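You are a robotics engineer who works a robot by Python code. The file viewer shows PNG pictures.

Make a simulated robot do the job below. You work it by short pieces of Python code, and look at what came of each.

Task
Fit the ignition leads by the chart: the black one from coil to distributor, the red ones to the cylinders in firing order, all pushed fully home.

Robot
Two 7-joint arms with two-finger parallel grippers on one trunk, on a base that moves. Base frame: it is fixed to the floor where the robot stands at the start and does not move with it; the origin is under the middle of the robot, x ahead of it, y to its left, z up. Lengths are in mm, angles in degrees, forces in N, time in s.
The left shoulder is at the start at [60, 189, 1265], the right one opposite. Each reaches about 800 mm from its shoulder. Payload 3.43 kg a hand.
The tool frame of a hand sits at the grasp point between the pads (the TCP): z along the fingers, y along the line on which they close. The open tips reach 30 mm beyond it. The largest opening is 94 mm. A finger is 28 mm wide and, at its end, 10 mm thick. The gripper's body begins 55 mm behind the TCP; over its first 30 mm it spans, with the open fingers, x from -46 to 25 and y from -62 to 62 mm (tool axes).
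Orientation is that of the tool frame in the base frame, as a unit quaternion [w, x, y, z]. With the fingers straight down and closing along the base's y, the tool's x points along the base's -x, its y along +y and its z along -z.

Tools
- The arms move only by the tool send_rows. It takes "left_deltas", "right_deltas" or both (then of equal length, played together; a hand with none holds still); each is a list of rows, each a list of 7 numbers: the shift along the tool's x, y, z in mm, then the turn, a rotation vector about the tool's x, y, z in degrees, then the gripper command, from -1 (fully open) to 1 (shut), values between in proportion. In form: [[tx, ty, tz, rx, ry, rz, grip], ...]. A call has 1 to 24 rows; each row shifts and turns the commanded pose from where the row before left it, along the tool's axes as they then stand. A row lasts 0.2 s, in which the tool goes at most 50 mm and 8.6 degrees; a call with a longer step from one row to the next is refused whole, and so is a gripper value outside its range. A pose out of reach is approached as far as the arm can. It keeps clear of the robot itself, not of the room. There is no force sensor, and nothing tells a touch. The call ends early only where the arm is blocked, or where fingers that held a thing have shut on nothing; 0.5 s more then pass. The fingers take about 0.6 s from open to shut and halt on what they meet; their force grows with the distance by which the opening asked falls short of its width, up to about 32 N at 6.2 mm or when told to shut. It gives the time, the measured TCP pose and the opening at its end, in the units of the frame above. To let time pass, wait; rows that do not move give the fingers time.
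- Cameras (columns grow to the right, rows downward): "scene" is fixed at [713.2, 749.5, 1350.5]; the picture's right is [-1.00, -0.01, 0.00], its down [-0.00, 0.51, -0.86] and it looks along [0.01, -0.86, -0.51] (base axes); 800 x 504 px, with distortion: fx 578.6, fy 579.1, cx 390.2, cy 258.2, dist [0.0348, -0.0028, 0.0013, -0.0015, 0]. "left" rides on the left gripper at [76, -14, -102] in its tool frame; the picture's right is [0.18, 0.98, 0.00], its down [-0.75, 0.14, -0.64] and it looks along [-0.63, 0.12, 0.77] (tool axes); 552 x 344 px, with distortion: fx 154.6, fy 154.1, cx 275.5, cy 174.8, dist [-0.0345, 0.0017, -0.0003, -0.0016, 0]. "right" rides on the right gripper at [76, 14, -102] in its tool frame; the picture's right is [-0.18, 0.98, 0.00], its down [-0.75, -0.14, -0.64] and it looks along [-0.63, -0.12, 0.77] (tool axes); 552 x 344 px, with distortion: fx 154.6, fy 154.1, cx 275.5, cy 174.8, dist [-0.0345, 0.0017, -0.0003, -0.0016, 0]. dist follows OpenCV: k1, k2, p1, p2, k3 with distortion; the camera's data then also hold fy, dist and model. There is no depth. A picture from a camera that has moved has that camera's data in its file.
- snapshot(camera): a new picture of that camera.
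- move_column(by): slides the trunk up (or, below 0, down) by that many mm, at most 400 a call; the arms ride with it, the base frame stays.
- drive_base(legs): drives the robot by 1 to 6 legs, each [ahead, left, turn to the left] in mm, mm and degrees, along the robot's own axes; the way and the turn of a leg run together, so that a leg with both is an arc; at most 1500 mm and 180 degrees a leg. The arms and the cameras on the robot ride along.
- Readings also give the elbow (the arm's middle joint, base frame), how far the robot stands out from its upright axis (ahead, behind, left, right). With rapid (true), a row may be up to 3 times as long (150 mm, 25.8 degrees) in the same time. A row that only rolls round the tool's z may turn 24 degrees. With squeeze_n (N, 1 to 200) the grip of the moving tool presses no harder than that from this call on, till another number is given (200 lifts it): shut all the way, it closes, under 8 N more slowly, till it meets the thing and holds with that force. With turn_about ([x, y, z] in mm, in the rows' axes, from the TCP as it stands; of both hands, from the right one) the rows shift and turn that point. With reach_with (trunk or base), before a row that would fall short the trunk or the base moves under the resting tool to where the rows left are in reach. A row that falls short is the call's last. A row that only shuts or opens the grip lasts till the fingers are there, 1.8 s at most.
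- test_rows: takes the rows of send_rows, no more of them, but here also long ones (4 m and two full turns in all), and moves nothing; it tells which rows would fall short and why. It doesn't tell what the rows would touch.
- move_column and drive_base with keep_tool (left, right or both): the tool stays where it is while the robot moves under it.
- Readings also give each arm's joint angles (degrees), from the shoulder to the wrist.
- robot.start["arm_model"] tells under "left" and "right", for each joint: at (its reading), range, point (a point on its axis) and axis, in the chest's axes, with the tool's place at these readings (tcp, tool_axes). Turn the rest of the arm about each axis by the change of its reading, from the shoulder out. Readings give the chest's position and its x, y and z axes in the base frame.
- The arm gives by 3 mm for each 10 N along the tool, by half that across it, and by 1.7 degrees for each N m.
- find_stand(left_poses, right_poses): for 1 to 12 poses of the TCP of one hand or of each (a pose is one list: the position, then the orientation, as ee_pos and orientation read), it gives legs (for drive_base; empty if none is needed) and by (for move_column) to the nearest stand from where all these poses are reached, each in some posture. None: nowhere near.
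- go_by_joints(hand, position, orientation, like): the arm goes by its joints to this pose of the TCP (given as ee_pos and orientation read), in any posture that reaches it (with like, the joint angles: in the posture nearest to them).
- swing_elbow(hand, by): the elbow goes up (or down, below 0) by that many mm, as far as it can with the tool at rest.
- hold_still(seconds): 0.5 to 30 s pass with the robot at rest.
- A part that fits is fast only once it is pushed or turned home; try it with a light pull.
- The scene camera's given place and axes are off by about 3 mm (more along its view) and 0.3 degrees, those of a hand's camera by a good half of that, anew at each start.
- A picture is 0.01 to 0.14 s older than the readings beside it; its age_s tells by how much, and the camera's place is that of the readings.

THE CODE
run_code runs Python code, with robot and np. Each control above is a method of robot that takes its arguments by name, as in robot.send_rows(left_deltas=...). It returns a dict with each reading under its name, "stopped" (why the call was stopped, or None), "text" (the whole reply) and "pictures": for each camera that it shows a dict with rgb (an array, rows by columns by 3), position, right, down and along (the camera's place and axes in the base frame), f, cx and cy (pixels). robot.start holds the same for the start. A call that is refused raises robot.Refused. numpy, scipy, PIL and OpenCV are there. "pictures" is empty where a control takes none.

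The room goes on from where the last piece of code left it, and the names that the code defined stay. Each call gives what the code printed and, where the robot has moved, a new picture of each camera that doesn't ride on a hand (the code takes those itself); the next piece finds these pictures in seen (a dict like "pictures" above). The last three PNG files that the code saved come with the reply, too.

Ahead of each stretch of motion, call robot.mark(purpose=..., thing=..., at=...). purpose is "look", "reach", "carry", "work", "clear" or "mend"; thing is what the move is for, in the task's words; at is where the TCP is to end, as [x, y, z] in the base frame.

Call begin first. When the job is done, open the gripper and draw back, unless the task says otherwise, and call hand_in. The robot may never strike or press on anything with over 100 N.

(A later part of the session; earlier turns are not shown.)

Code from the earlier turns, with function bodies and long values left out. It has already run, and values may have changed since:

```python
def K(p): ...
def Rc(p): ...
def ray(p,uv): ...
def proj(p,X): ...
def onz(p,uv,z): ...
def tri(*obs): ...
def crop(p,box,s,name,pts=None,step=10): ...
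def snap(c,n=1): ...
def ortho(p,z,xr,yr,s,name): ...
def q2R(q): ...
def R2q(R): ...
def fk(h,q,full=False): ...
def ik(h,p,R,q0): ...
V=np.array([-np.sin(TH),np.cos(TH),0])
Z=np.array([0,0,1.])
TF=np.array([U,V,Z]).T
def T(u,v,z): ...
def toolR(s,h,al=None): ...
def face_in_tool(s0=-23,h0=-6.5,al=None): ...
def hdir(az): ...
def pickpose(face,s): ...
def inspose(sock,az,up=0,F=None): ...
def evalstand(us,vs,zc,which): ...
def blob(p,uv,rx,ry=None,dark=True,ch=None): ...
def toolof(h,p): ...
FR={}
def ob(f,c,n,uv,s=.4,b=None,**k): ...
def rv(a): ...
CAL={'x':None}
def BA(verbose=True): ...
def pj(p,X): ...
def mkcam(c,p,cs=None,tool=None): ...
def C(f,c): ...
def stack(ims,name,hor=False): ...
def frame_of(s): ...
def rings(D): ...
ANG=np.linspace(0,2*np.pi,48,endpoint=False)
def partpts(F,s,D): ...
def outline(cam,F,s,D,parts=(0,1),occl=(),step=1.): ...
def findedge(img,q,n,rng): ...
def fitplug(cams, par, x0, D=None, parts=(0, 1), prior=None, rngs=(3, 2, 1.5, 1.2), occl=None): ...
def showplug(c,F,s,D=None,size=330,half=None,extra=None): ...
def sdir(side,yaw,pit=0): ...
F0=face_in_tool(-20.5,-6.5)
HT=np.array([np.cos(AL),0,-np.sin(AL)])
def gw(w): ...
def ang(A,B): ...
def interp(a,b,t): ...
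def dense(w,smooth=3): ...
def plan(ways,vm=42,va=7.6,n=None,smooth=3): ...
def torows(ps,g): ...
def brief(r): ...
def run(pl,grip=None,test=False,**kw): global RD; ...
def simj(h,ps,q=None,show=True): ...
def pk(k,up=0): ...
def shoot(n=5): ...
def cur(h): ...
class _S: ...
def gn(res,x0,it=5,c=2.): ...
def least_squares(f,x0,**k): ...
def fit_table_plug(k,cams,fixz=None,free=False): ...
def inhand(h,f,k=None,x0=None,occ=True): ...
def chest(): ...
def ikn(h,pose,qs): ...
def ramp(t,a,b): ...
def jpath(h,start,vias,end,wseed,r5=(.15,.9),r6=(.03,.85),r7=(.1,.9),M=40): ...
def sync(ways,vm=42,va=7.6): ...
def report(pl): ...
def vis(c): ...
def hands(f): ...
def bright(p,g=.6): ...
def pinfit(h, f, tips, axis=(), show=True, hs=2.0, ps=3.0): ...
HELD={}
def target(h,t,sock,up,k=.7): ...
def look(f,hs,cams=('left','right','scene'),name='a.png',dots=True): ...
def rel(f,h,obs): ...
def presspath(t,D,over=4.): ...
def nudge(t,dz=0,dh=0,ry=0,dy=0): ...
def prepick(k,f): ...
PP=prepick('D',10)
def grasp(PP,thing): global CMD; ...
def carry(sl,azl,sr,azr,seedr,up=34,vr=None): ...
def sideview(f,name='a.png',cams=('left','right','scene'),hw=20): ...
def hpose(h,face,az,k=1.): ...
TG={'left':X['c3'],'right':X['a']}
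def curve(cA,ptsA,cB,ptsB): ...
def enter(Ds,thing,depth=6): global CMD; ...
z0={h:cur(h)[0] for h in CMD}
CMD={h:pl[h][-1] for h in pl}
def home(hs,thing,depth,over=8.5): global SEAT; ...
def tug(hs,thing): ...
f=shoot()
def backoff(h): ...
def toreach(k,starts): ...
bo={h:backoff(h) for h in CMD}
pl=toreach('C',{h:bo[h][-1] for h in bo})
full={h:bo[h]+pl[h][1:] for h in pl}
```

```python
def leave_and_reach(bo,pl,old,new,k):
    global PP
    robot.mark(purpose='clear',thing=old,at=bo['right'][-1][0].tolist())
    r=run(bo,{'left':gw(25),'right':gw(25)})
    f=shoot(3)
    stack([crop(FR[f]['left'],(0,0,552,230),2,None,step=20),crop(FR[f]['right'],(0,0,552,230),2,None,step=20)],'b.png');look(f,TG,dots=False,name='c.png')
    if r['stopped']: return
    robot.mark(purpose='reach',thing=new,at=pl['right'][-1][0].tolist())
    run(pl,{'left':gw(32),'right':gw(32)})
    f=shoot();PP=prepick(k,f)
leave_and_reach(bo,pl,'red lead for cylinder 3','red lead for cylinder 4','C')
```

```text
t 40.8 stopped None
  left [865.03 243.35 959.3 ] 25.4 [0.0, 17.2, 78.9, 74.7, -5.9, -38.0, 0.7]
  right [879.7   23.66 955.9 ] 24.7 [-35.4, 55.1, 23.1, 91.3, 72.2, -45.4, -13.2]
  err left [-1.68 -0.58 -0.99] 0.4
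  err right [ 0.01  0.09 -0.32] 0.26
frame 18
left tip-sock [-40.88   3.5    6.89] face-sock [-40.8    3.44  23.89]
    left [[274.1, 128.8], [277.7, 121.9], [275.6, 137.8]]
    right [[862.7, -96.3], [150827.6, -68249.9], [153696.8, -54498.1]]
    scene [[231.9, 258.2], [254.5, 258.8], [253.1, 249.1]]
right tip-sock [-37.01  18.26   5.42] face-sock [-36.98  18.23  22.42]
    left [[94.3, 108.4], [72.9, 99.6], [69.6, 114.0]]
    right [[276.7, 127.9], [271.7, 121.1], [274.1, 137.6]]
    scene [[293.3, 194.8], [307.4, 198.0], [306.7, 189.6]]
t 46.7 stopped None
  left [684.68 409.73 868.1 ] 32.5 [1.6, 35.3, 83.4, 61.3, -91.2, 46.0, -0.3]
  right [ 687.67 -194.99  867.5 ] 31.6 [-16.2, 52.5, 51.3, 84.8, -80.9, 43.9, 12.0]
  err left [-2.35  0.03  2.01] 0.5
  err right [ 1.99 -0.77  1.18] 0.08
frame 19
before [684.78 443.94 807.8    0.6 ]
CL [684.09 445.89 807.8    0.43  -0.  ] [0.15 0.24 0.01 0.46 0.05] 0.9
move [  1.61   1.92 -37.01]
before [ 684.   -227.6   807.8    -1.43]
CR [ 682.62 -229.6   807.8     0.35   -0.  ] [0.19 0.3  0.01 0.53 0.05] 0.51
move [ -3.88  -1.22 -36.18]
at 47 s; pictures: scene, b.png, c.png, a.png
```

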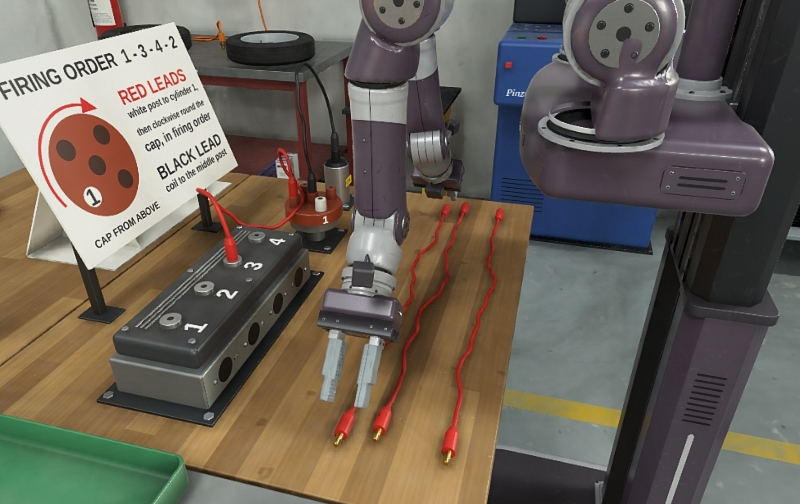

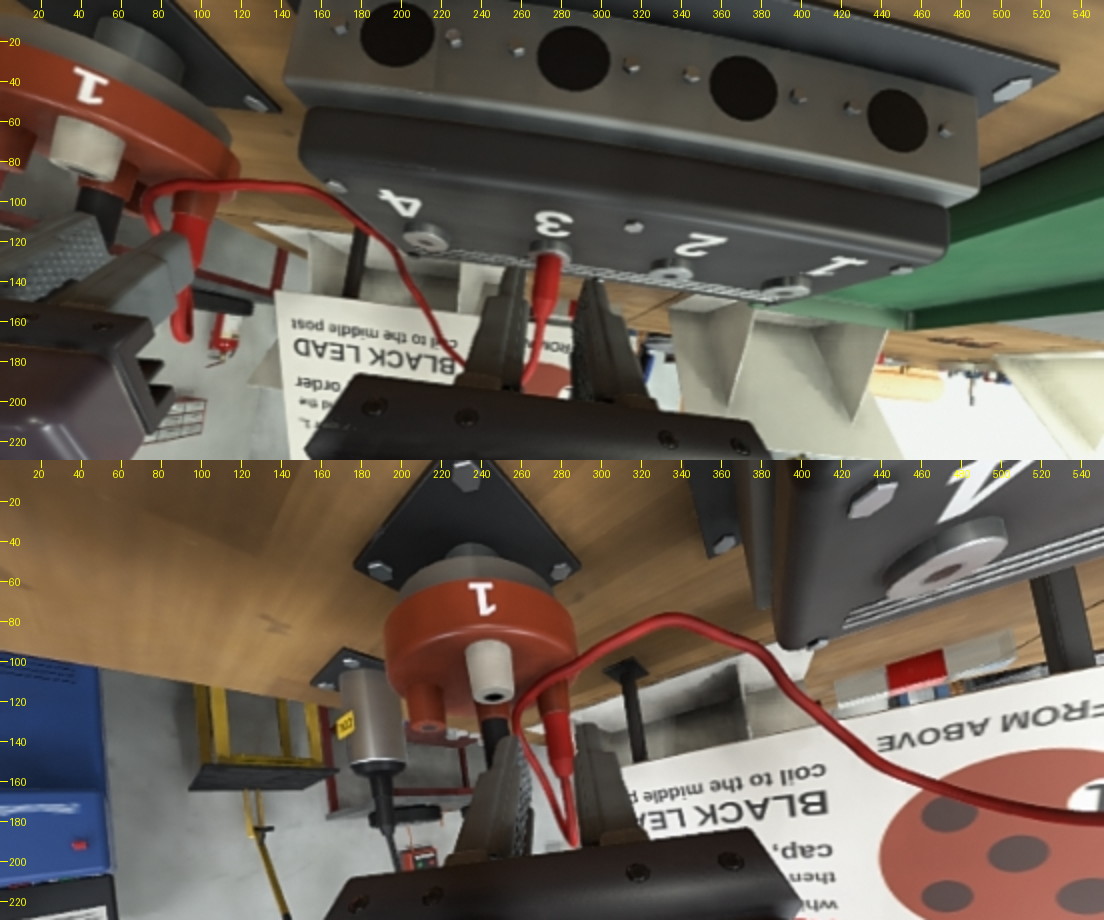

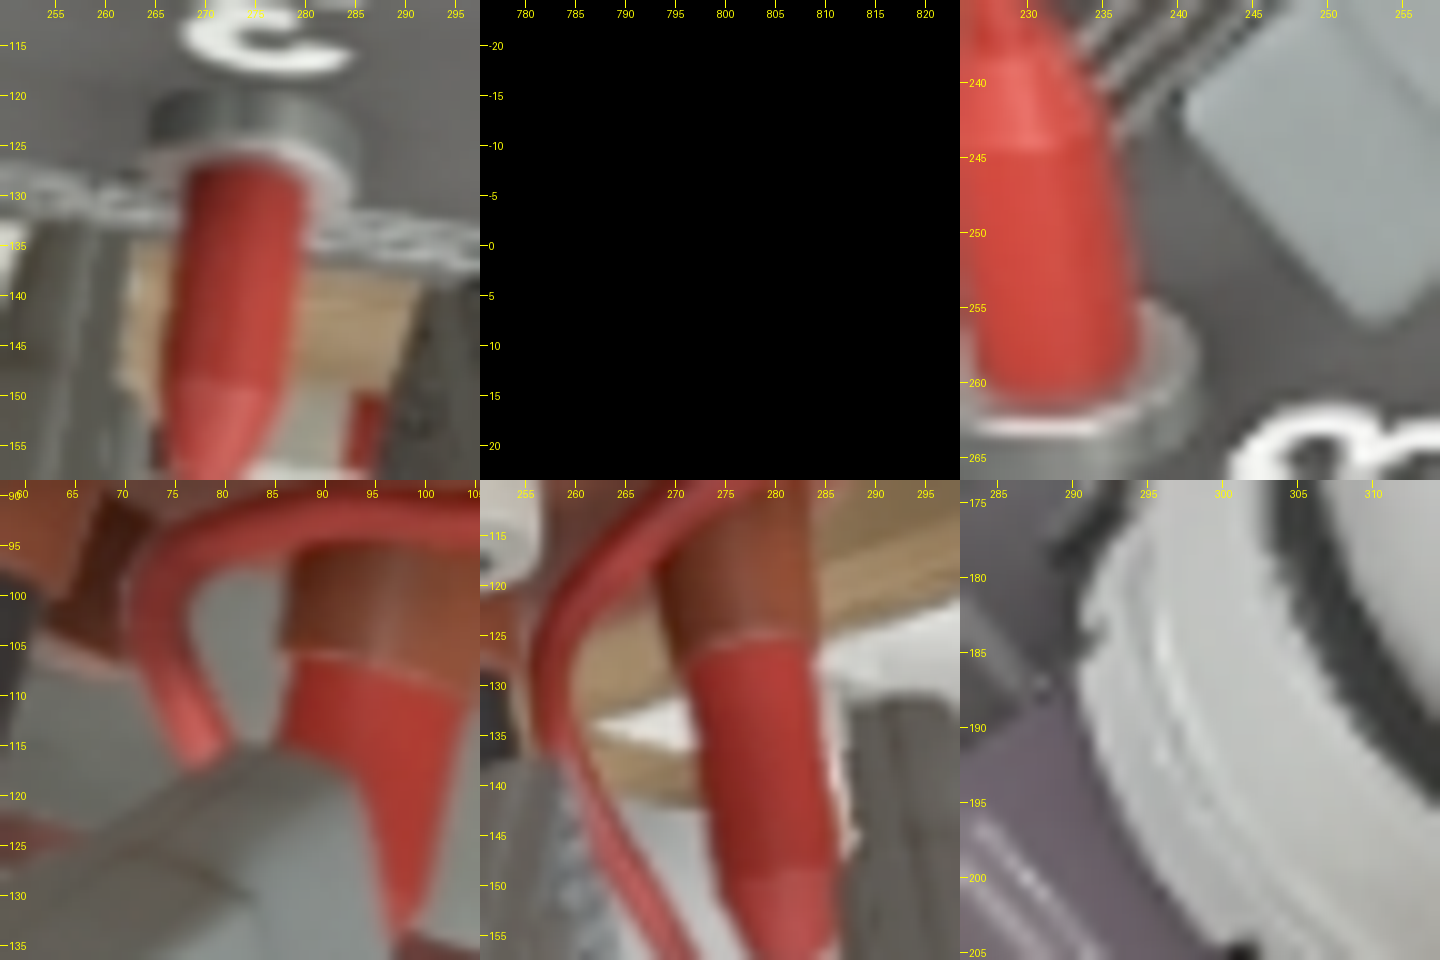

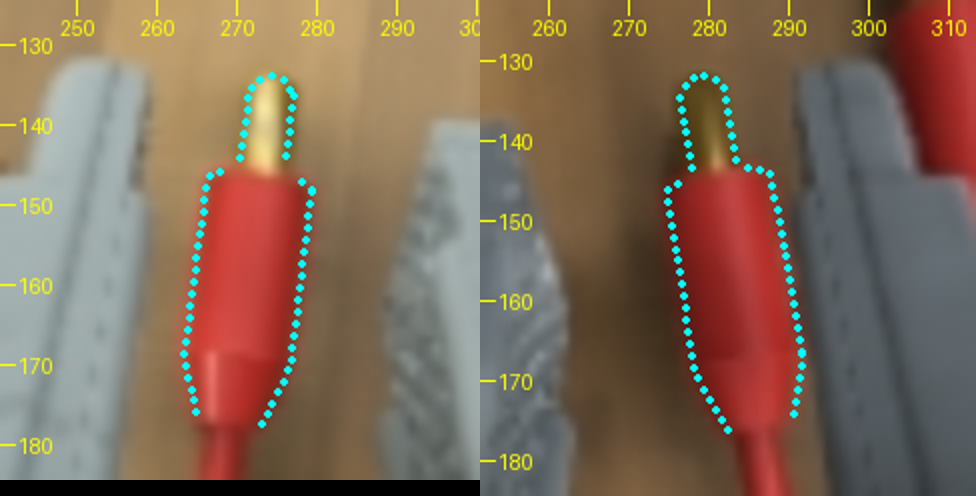

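```python
f=19
for k in('AL','BL','CL','AR','BR'):
    x,im=fit_table_plug(k,[C(f,'left' if k[1]=='L' else 'right')],fixz=True)
def marks(f,h,names,name=None):
    c=C(f,h);ims=[]
    for n in names:
        u=pj(c,CAL['X'][n]);print(h,n,u)
        if 0<u[0]<552 and 0<u[1]<344: ims.append(crop(bright(c,.8),(int(u[0])-14,int(u[1])-14,int(u[0])+14,int(u[1])+14),12,None,u,step=5))
    return stack(ims,name,True)
stack([marks(f,'left',['eb1','t1','c1','p1']),marks(f,'right',['cb1','cb2','corner','coil'])],'a.png')
crop(FR[f]['scene'],(185,50,365,280),6,'b.png')
```

```text
AL [551.59 437.19 807.8    1.19  -0.  ] [0.13 0.18 0.01 0.38 0.05] 0.27
BL [646.11 420.01 807.8   -1.45  -0.  ] [0.3  0.51 0.01 0.92 0.05] 1.61
CL [684.09 445.89 807.8    0.43  -0.  ] [0.15 0.24 0.01 0.46 0.05] 0.9
AR [ 567.47 -237.82  807.8     1.05   -0.  ] [0.14 0.19 0.01 0.39 0.05] 0.21
BR [ 644.72 -249.32  807.8     1.19   -0.  ] [0.19 0.26 0.01 0.55 0.05] 0.76
left eb1 [393.18 160.23]
left t1 [503.49 179.42]
left c1 [548.15 217.39]
left p1 [413.38 203.94]
right cb1 [133.01 167.92]
right cb2 [134.54 207.74]
right corner [411.13  64.4 ]
right coil [-47.57 190.75]
at 47 s; pictures: a.png, b.png
```

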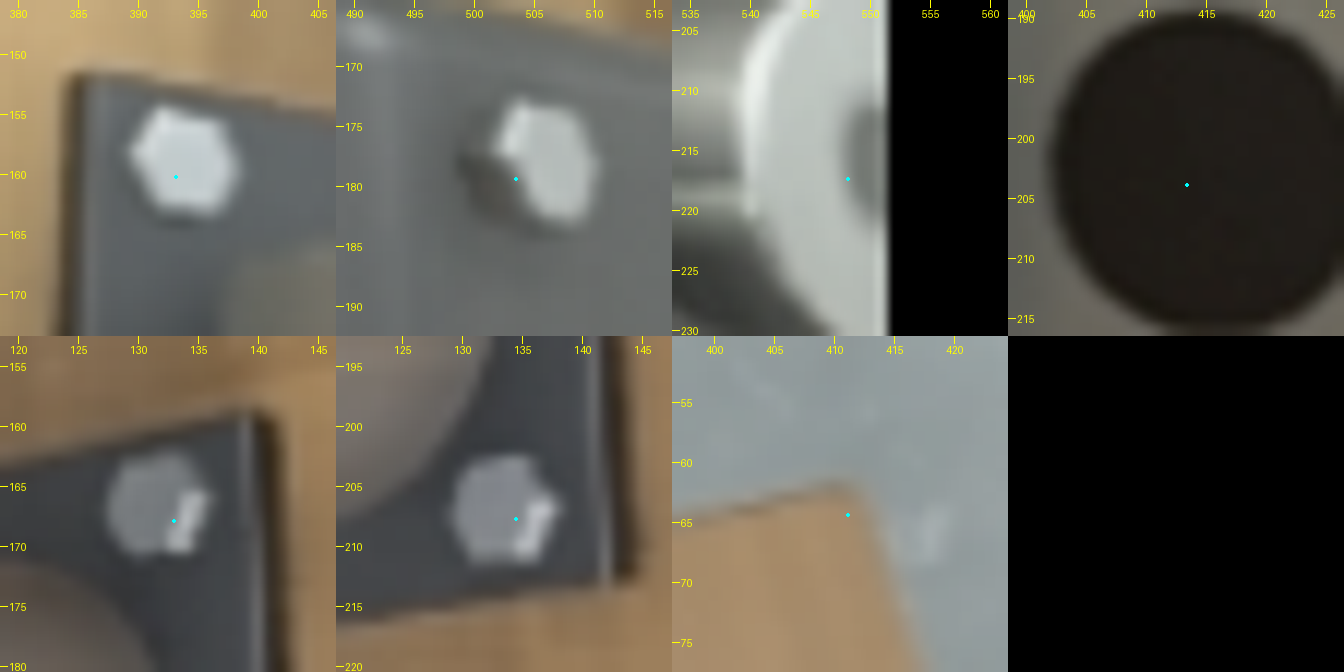

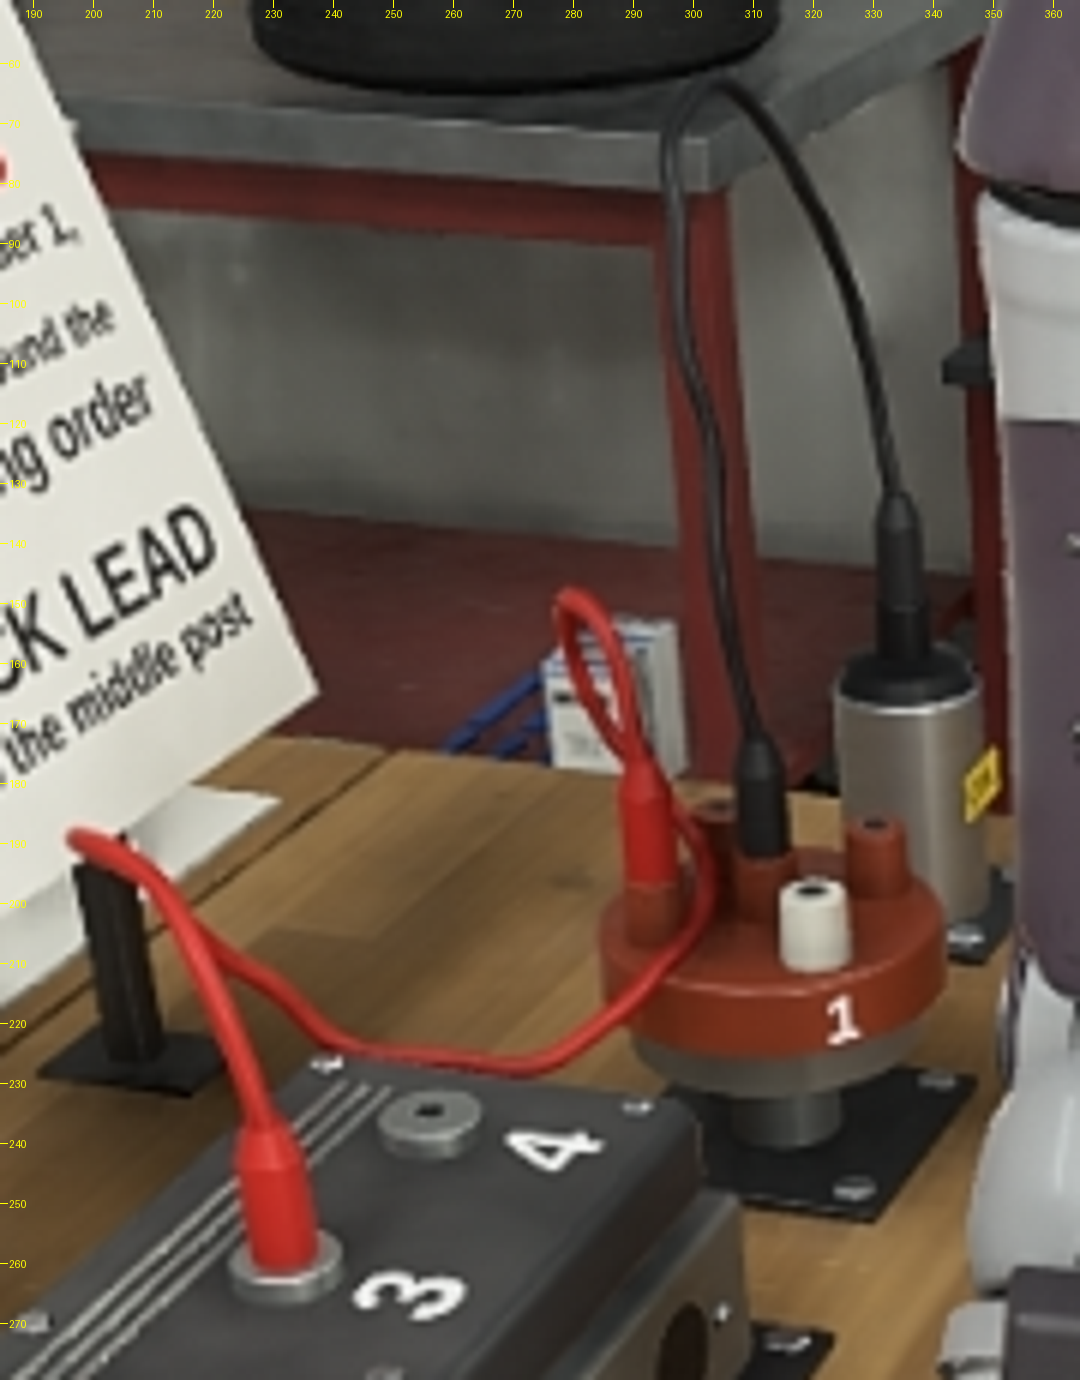

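```python
for h,dz in(('left',.8),('right',1.1)): PP[h][0]=(PP[h][0][0]-Z*dz,PP[h][0][1])
grasp(PP,'red lead for cylinder 4')
X=CAL['X'];TG={'left':X['c4'],'right':X['b']}
pl=carry('c4',28,'b',-42,[-60,-34,18],up=30);report(pl);run(pl,test=True)
```

```text
t 48.9 stopped None
  left [686.14 412.31 831.6 ] 15.1 [2.0, 46.1, 81.0, 53.3, -91.5, 46.2, 0.5]
  right [ 684.24 -196.45  831.  ] 15.6 [-16.0, 59.9, 52.1, 78.2, -83.5, 44.0, 13.9]
  err left [-0.12  0.65  0.21] 0.32
  err right [-0.21 -1.99 -0.53] 0.3
frame 20
left [  2.  46.  81.  53. -92.  46.   1.] [ -3.  26.  68.  66. -40. -27.  18.] 0.02
right [-16.  60.  52.  78. -83.  44.  14.] [  7.  42.  40.  80. -67. -35.  23.] 0.01
l face[684. 446. 808.] pin[-0.  1.  0.] cam[671. 392. 958.] | r face[ 683. -230.  808.] pin[-0. -1.  0.] cam[ 670. -176.  958.] | back 599 wr 316
l face[684. 444. 827.] pin[-0.  1. -0.] cam[671. 392. 978.] | r face[ 683. -228.  827.] pin[-0. -1. -0.] cam[ 670. -176.  978.] | back 596 wr 317
l face[689. 433. 860.] pin[-0.   1.  -0.1] cam[ 672.  393. 1015.] | r face[ 688. -221.  860.] pin[-0.1 -1.  -0.1] cam[ 673. -184. 1015.] | back 579 wr 332
l face[699. 412. 883.] pin[-0.   1.  -0.2] cam[ 676.  383. 1039.] | r face[ 699. -213.  883.] pin[-0.1 -1.  -0.2] cam[ 677. -188. 1039.] | back 551 wr 335
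l face[710. 391. 899.] pin[-0.1  1.  -0.3] cam[ 679.  373. 1055.] | r face[ 711. -205.  899.] pin[-0.2 -0.9 -0.3] cam[ 681. -193. 1056.] | back 524 wr 340
l face[720. 374. 910.] pin[-0.1  0.9 -0.3] cam[ 681.  367. 1065.] | r face[ 722. -198.  909.] pin[-0.2 -0.9 -0.4] cam[ 684. -197. 1065.] | back 503 wr 353
l face[730. 359. 918.] pin[-0.1  0.9 -0.4] cam[ 682.  362. 1071.] | r face[ 734. -192.  918.] pin[-0.3 -0.8 -0.5] cam[ 687. -202. 1070.] | back 485 wr 369
l face[741. 344. 926.] pin[-0.2  0.8 -0.5] cam[ 683.  357. 1075.] | r face[ 746. -186.  926.] pin[-0.3 -0.8 -0.6] cam[ 690. -206. 1074.] | back 469 wr 386
l face[752. 330. 933.] pin[-0.2  0.8 -0.6] cam[ 684.  351. 1077.] | r face[ 758. -181.  932.] pin[-0.3 -0.7 -0.6] cam[ 693. -209. 1076.] | back 455 wr 403
l face[763. 315. 940.] pin[-0.2  0.7 -0.7] cam[ 686.  344. 1077.] | r face[ 771. -176.  939.] pin[-0.3 -0.6 -0.7] cam[ 697. -211. 1076.] | back 441 wr 419
l face[775. 301. 946.] pin[-0.2  0.6 -0.7] cam[ 688.  336. 1076.] | r face[ 785. -170.  944.] pin[-0.3 -0.5 -0.8] cam[ 702. -212. 1074.] | back 427 wr 435
l face[788. 286. 951.] pin[-0.2  0.5 -0.8] cam[ 692.  326. 1073.] | r face[ 799. -164.  949.] pin[-0.3 -0.5 -0.8] cam[ 707. -212. 1071.] | back 412 wr 448
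l face[802. 271. 955.] pin[-0.2  0.4 -0.9] cam[ 697.  315. 1068.] | r face[ 814. -157.  954.] pin[-0.3 -0.4 -0.9] cam[ 714. -210. 1066.] | back 397 wr 460
l face[817. 255. 959.] pin[-0.2  0.3 -0.9] cam[ 703.  301. 1061.] | r face[ 831. -148.  957.] pin[-0.2 -0.3 -0.9] cam[ 723. -208. 1059.] | back 379 wr 468
l face[835. 237. 960.] pin[-0.2  0.2 -1. ] cam[ 712.  285. 1051.] | r face[ 849. -138.  958.] pin[-0.2 -0.2 -1. ] cam[ 734. -203. 1049.] | back 358 wr 472
l face[857. 214. 960.] pin[-0.1  0.1 -1. ] cam[ 727.  265. 1038.] | r face[ 870. -122.  958.] pin[-0.1 -0.1 -1. ] cam[ 750. -193. 1036.] | back 327 wr 468
l face[889. 186. 958.] pin[-0.1  0.  -1. ] cam[ 752.  239. 1021.] | r face[897. -97. 955.] pin[-0.1 -0.  -1. ] cam[ 774. -176. 1019.] | back 281 wr 449
l face[920. 164. 948.] pin[-0.  0. -1.] cam[ 781.  221. 1003.] | r face[926. -69. 946.] pin[-0.  0. -1.] cam[ 804. -157. 1001.] | back 233 wr 420
l face[931. 158. 933.] pin[-0.  0. -1.] cam[793. 217. 987.] | r face[938. -59. 934.] pin[ 0.  0. -1.] cam[ 817. -149.  987.] | back 217 wr 408
18 every row is in reach
at 49 s; pictures: scene, a.png
```

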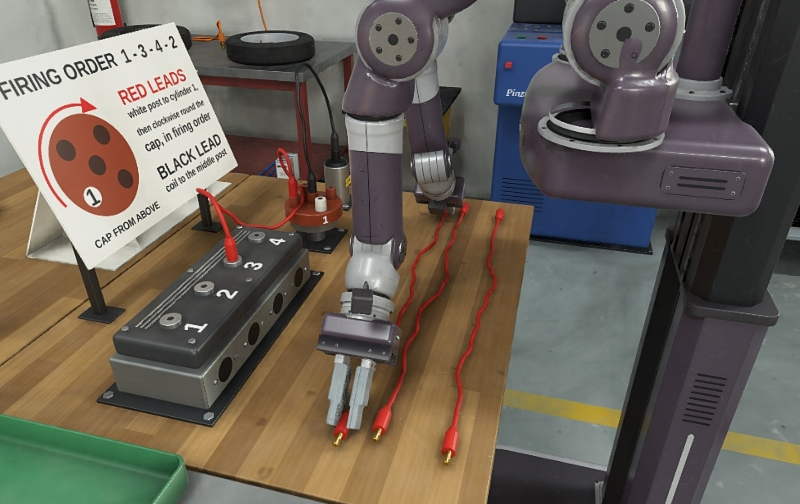

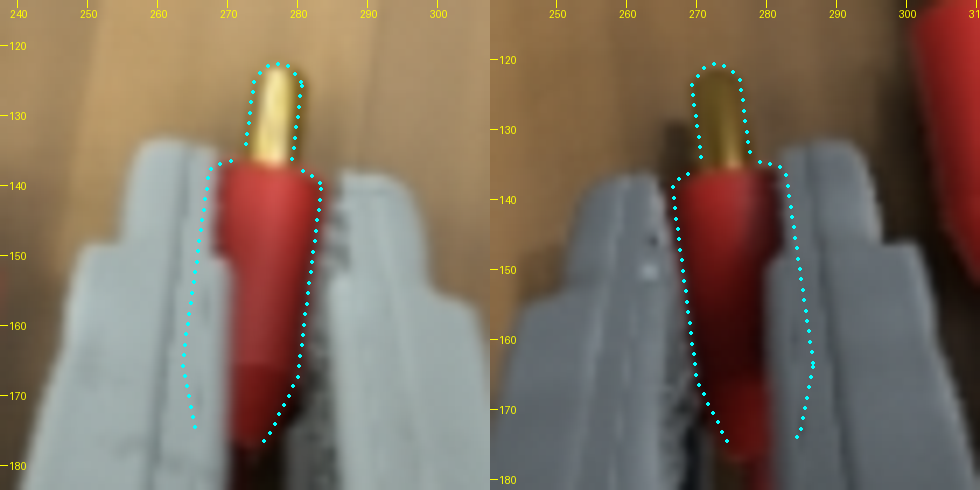

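```python
robot.mark(purpose='carry',thing='red lead for cylinder 4',at=pl['right'][-1][0].tolist())
run({h:v[:16] for h,v in pl.items()});CMD={h:pl[h][15] for h in pl}
f=shoot()
def both(f,name='b.png'): stack([crop(FR[f]['left'],(0,0,552,260),2,None,step=20),crop(FR[f]['right'],(0,0,552,260),2,None,step=20)],name)
both(f);sideview(f)
```

```text
t 53.1 stopped None
  left [844.81 219.63 991.7 ] 15.2 [1.8, 9.4, 69.8, 83.3, -44.6, -19.3, 15.4]
  right [ 854.09 -134.52  994.  ] 15.5 [13.6, 30.7, 37.5, 99.3, -66.9, -27.4, 19.3]
  err left [ 4.44 -1.56 -3.94] 0.65
  err right [-1.84 -1.03  0.35] 0.32
frame 21
left left [[277.4, 124.0], [275.4, 139.5], [270.6, 175.8], [255.1, 157.8], [258.2, 132.6]]
left right [[419.1, 156.2], [420.2, 163.8], [422.5, 181.4], [419.0, 171.2], [431.0, 160.8]]
left scene [[278.8, 236.0], [277.1, 225.4], [273.1, 201.3], [262.5, 214.7], [272.5, 229.3]]
right left [[104.3, 160.1], [103.4, 168.8], [101.4, 188.9], [103.9, 177.6], [88.9, 166.4]]
right right [[272.6, 122.1], [274.7, 137.7], [279.7, 174.4], [295.3, 156.2], [291.9, 130.6]]
right scene [[349.7, 157.3], [348.0, 149.6], [344.0, 131.9], [345.4, 143.9], [357.1, 150.0]]
at 53 s; pictures: scene, b.png, a.png
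```

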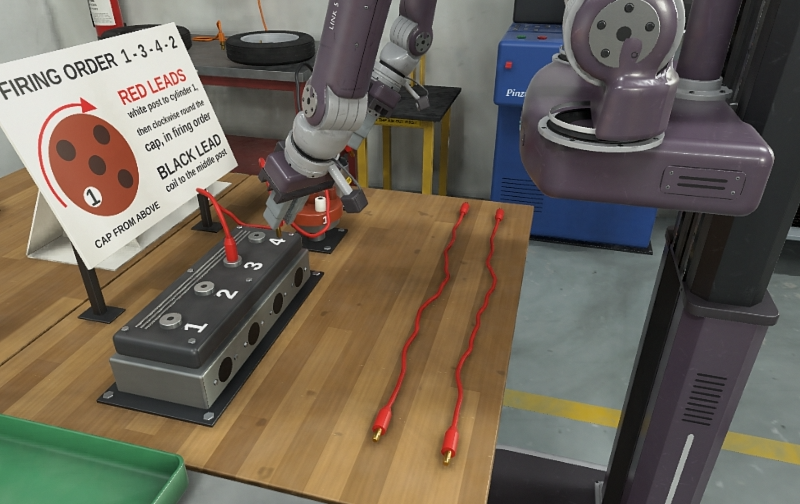

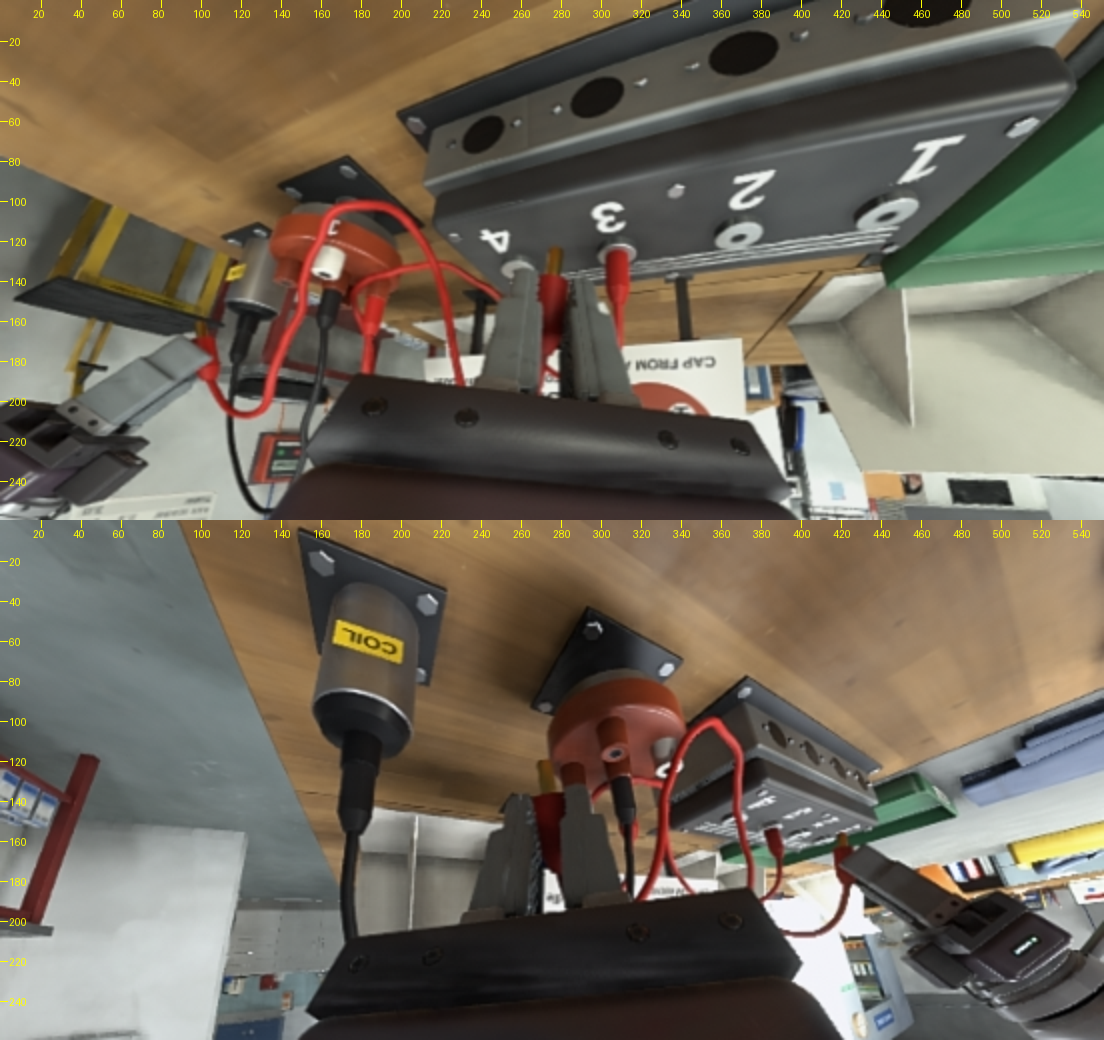

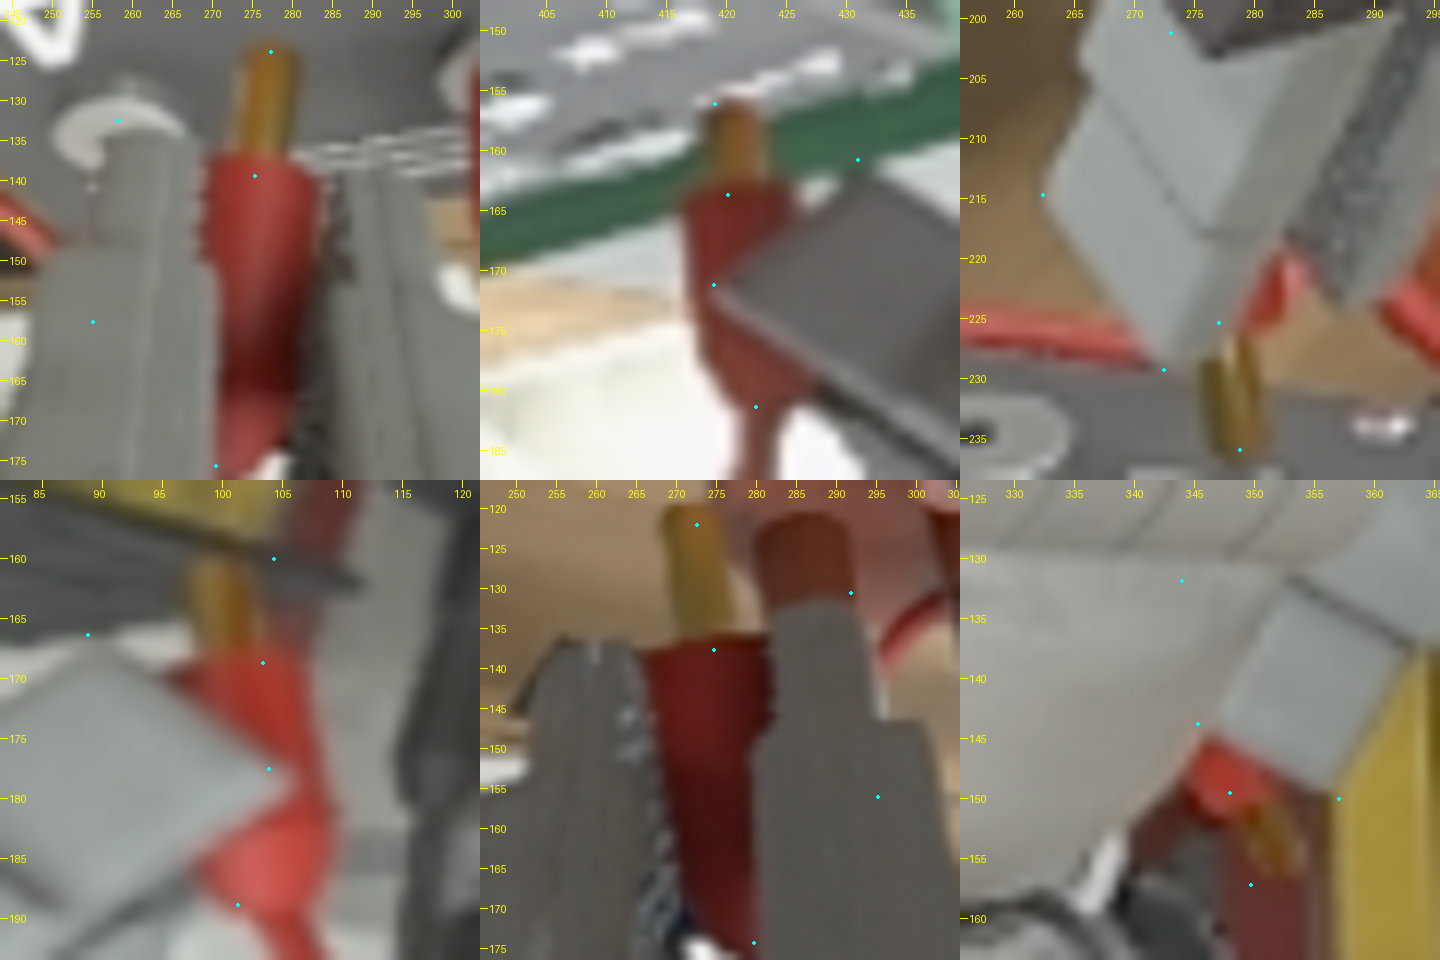

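```python
stack([pinfit('left',21,{'left':(277.1,123.6),'right':(420.1,155.3)},[('left',(275.5,136.5)),('right',(420.8,162.2)),('right',(422.2,181.1))],ps=10),
pinfit('right',21,{'right':(271.6,120.2),'left':(98.1,159.2)},[('right',(273.6,135.8)),('left',(99.2,167.3)),('left',(103.5,188.9))],ps=10)],'a.png')
def finish(azl,azr,vl,vr,thing,up=29,kr=.8,kl=.8):
    global CMD,f
    pl=plan({'left':[CMD['left'],hpose('left',TG['left']+hdir(azl)*20+vl+Z*52,azl,kl*.6),hpose('left',TG['left']+Z*up,azl,kl)],
    'right':[CMD['right'],hpose('right',TG['right']+hdir(azr)*20+vr+Z*50,azr,kr*.6),hpose('right',TG['right']+Z*up,azr,kr)]},vm=25,va=6)
    robot.mark(purpose='carry',thing=thing,at=pl['right'][-1][0].tolist())
    run(pl);CMD={h:pl[h][-1] for h in pl}
    f=shoot();hands(f);look(f,TG,name='c.png')
finish(28,-42,0*Z,-V*5,'red lead for cylinder 4')
```

```text
left s,y,h,yaw,pitch [ 0.13 -0.23  0.14 -0.43  1.93] res [ 0.04 -1.09 -0.26  2.29 -0.19 -0.49  0.13  0.03 -0.33  0.07 -0.43  0.19] 
   tip [858.13 215.7  939.47] face [860.83 213.13 956.06] dir [-9.11  8.69]
right s,y,h,yaw,pitch [-0.35 -0.17  0.64  0.41 11.43] res [-0.12 -1.98  0.66  3.9   0.91  0.74 -0.22 -0.09 -0.24  0.32  0.41  1.14] 
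   tip [ 859.34 -129.89  943.86] face [ 864.26 -126.11  959.69] dir [-16.58 -12.75]
t 54.8 stopped None
  left [913.64 170.44 959.1 ] 15.2 [-2.9, 27.2, 69.0, 64.6, -37.6, -29.1, 15.7]
  right [918.17 -74.96 960.  ] 15.5 [9.8, 46.6, 40.0, 81.7, -59.7, -46.6, 12.2]
  err left [ 5.03 -0.04 -6.44] 0.41
  err right [-1.77  0.36  0.39] 0.25
frame 22
left tip-sock [4.73 0.29 5.58] face-sock [ 4.9   0.23 22.58]
    left [[276.0, 115.6], [277.1, 123.3], [275.1, 139.1]]
    right [[372.2, 119.1], [369.9, 123.3], [371.0, 132.5]]
    scene [[256.2, 234.8], [253.1, 231.3], [251.7, 222.2]]
right tip-sock [-2.31  0.08 12.45] face-sock [-1.77  0.45 29.44]
    left [[147.7, 126.6], [144.4, 133.9], [142.7, 144.4]]
    right [[268.2, 107.4], [271.6, 119.6], [274.1, 136.9]]
    scene [[304.6, 183.9], [305.1, 178.0], [304.1, 170.0]]
at 55 s; pictures: scene, a.png, b.png, c.png
```

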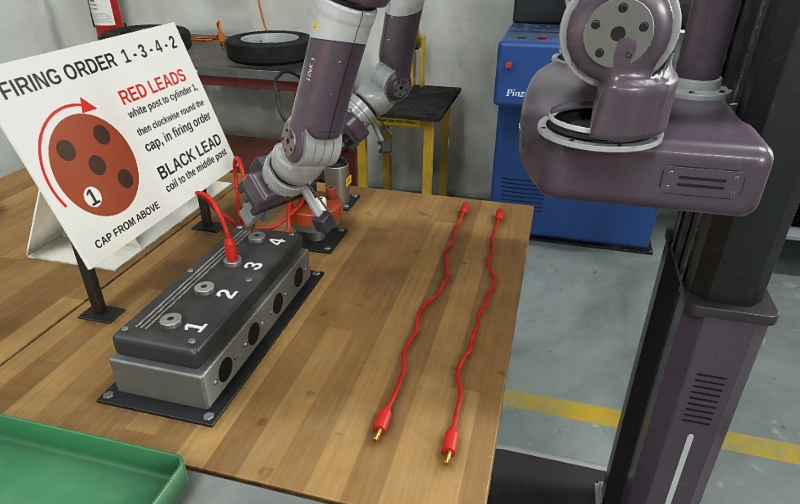

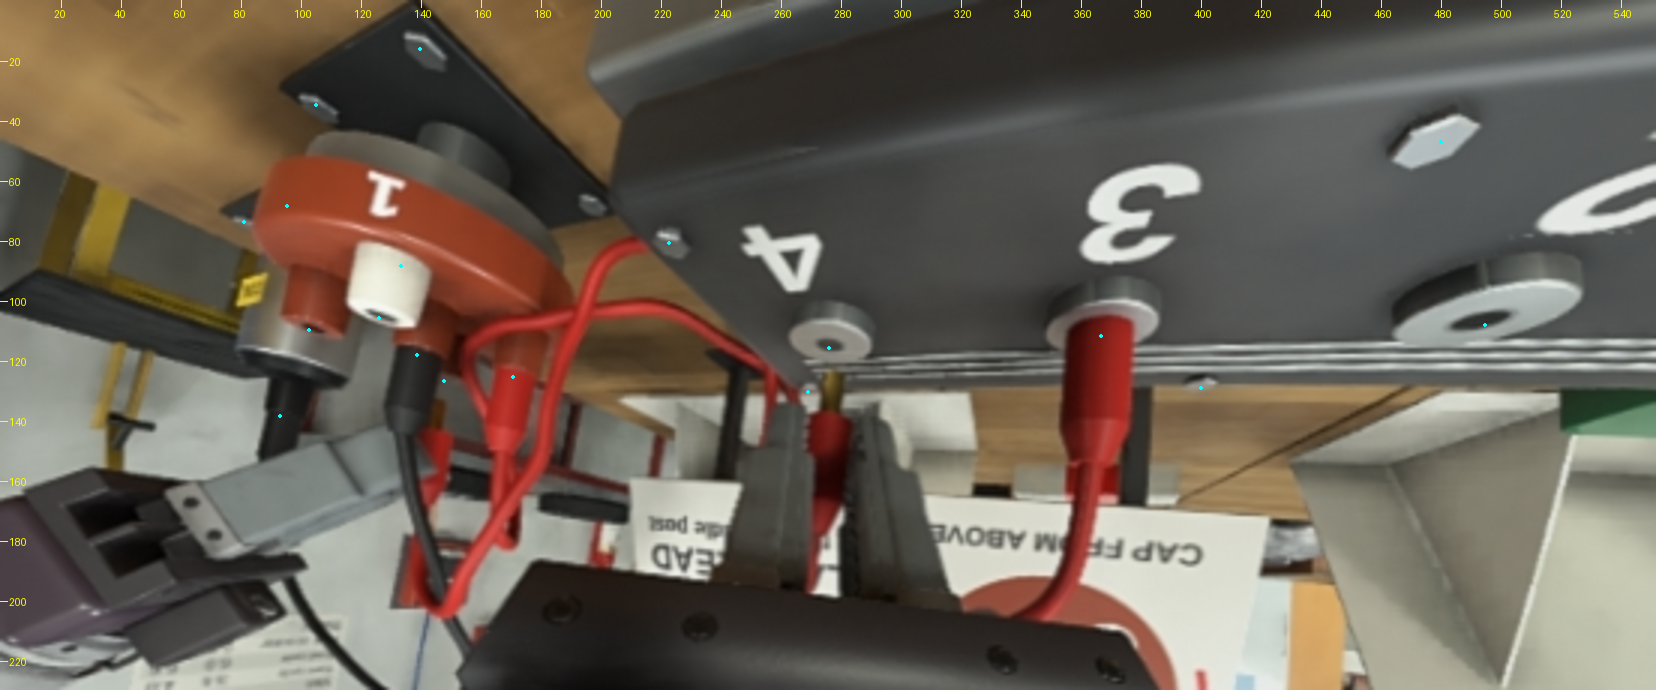

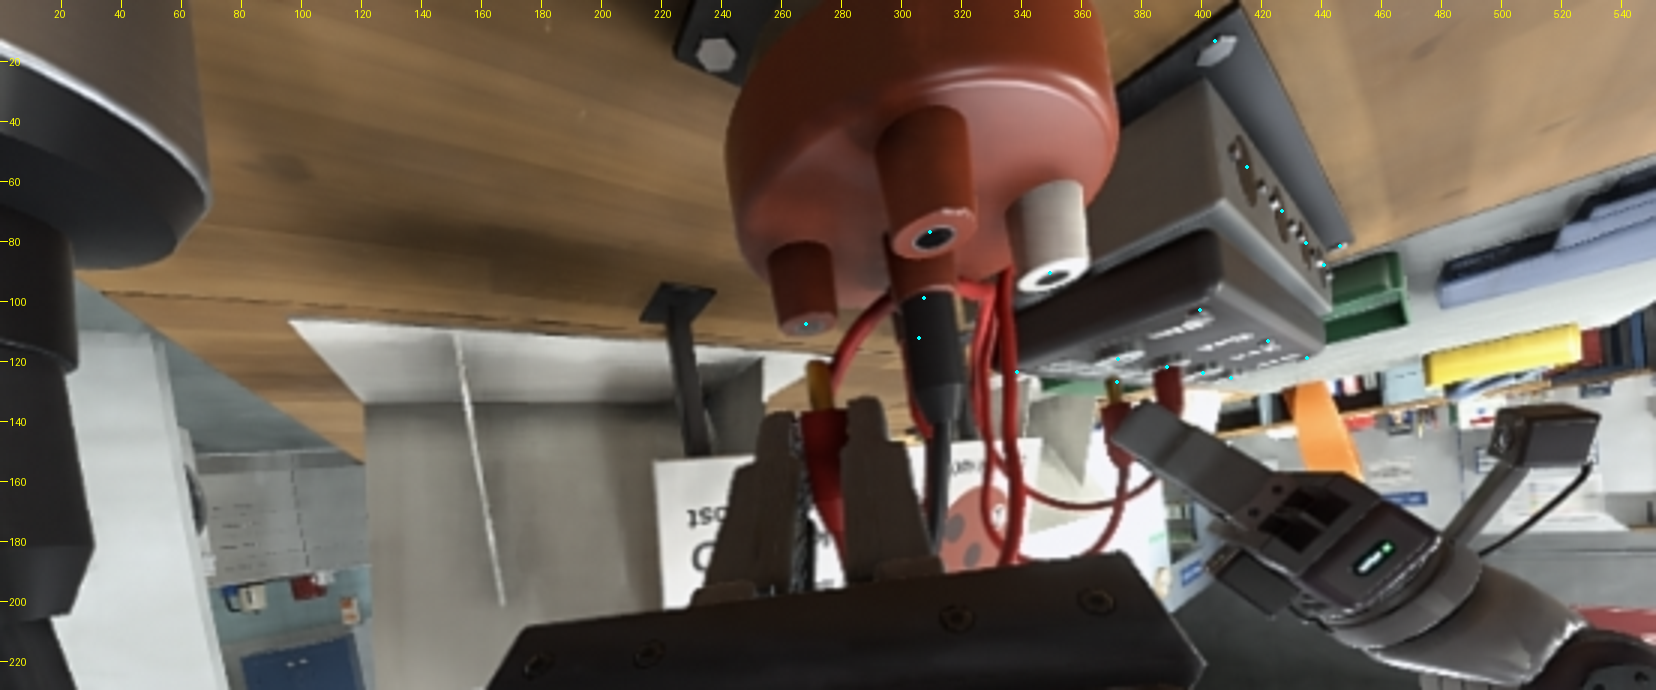

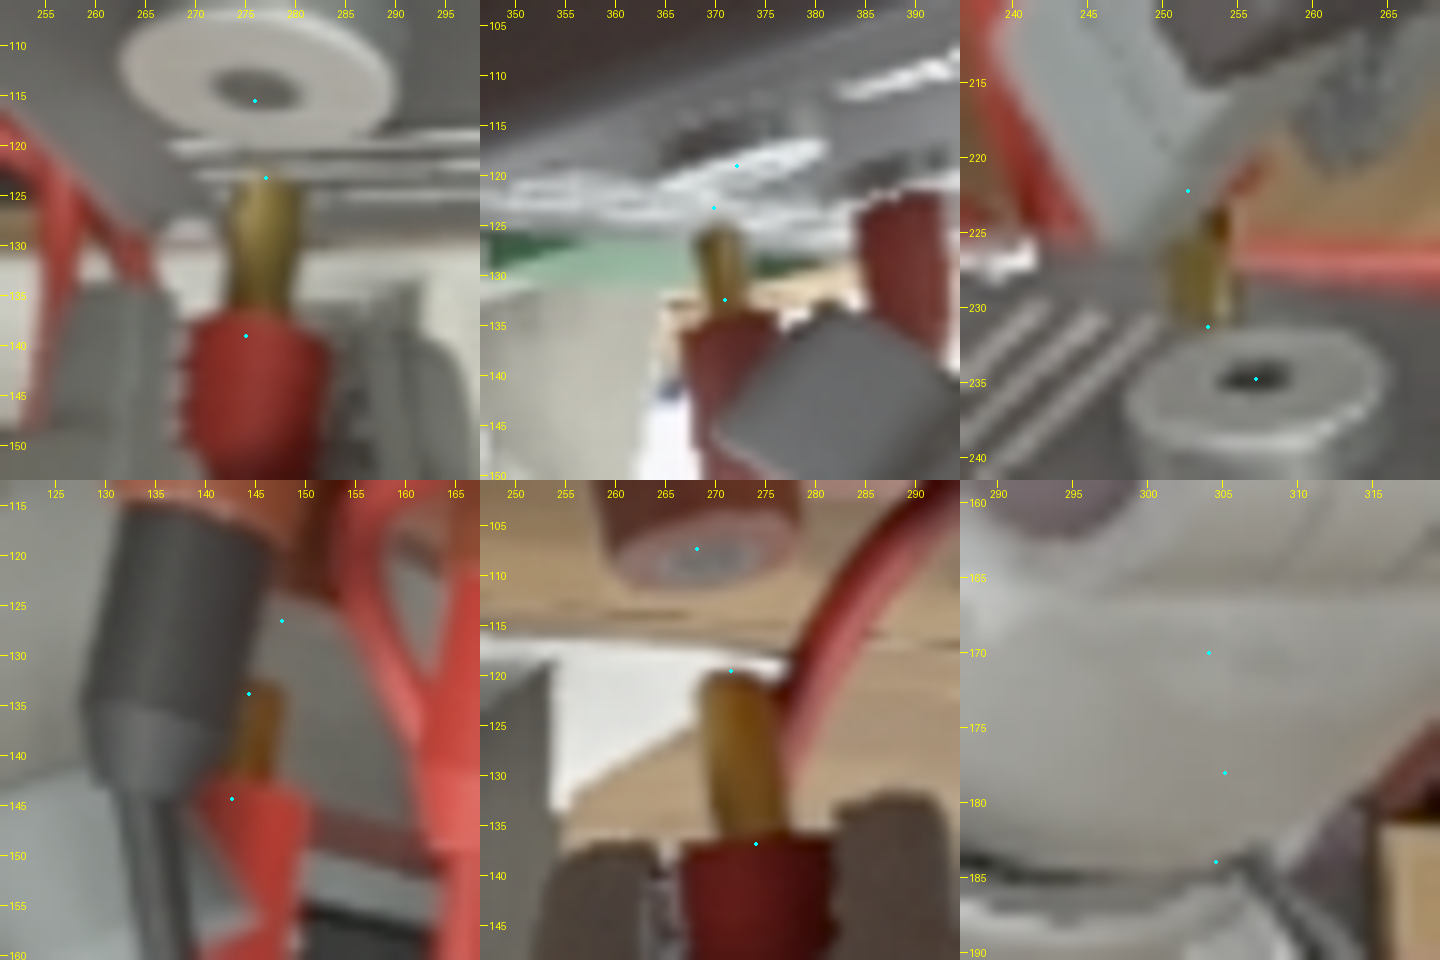

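```python
DL=rel(22,'left',{'left':((276.2,114.5),(277.2,122.8)),'scene':((256.2,234.7),(253.1,231.2)),'right':((372.6,119.2),(370.2,125.2))})
DR=rel(22,'right',{'left':((148.2,125.8),(145.3,133.2)),'right':((269.3,108.1),(271.4,120.4))})
c=C(22,'left');t=C(22,'right')['tool']
stack([showplug(c,X['m']-.7*Z,-Z,size=600,half=25),showplug(c,t[0]+t[1]@HELD['right'][0],t[1]@HELD['right'][1],size=600,half=25,extra=[X['b']-Z+10.3*np.array([np.cos(a),np.sin(a),0]) for a in ANG[::3]])],'a.png',True)
```

```text
left tip-hole [4.74 0.39 7.02] [ 0.1   0.42 -0.16 -0.52  0.22 -1.24]
right tip-hole [-1.36 -0.7  12.59] [ 0.  0.  0. -0.]
at 55 s; pictures: a.png
```

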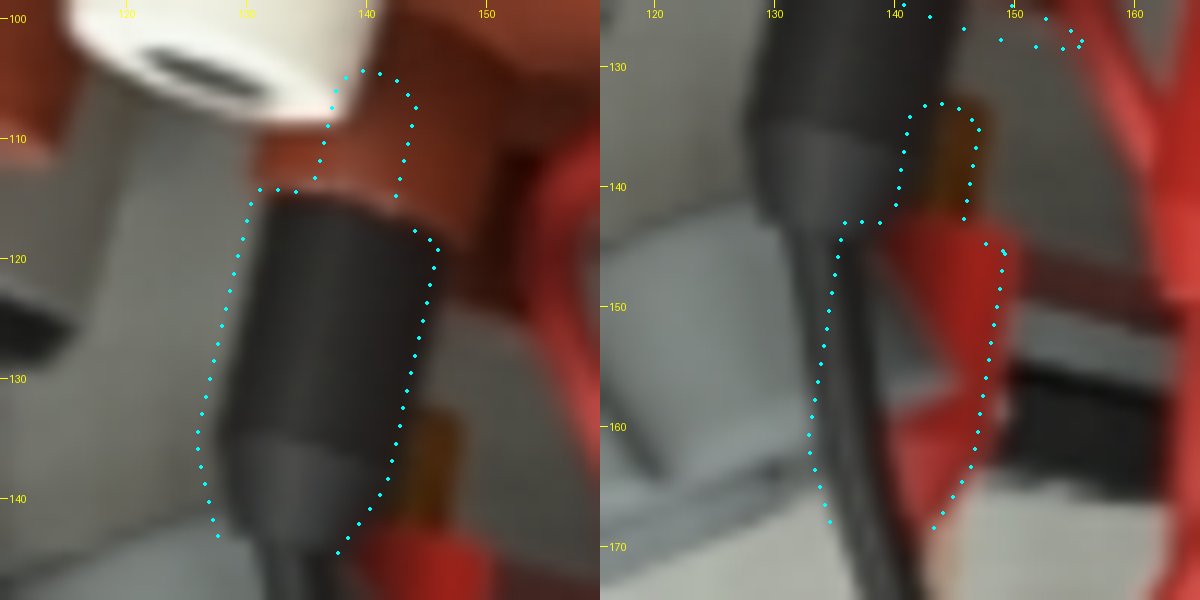

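```python
DR=T(-1.6,-.85,12.6);DL=T(4.74,.39,6.7)
enter({'left':DL,'right':DR},'red lead for cylinder 4',depth=7)
f=shoot();look(f,TG)
```

```text
t 56.6 stopped None
  left [908.59 168.84 948.3 ] 15.2 [-2.8, 29.0, 70.0, 63.3, -36.6, -30.6, 14.3]
  right [921.04 -75.21 942.8 ] 15.5 [9.8, 50.5, 39.8, 78.6, -59.4, -47.3, 11.7]
  err left [ 3.68 -0.52 -2.42] 0.45
  err right [-2.81  0.3   0.58] 0.54
left moved [-5.97 -0.96 -9.78] asked [ -4.74  -0.39 -13.7 ]
right moved [  0.56   0.79 -19.41] asked [  1.6    0.85 -19.6 ]
frame 23
left tip-sock [-0.89 -1.04 -3.96] face-sock [-0.86 -0.99 13.04]
    left [[277.9, 127.0], [277.1, 123.3], [275.1, 139.1]]
    right [[373.2, 129.4], [373.2, 127.2], [374.4, 136.6]]
    scene [[256.2, 234.8], [257.3, 236.5], [256.0, 227.5]]
right tip-sock [-1.6   1.12 -6.81] face-sock [-1.14  1.42 10.18]
    left [[151.3, 133.0], [151.5, 128.7], [149.8, 139.0]]
    right [[270.7, 126.8], [271.6, 119.6], [274.1, 136.9]]
    scene [[304.6, 183.9], [305.4, 187.3], [304.4, 179.4]]
at 57 s; pictures: scene, a.png
```

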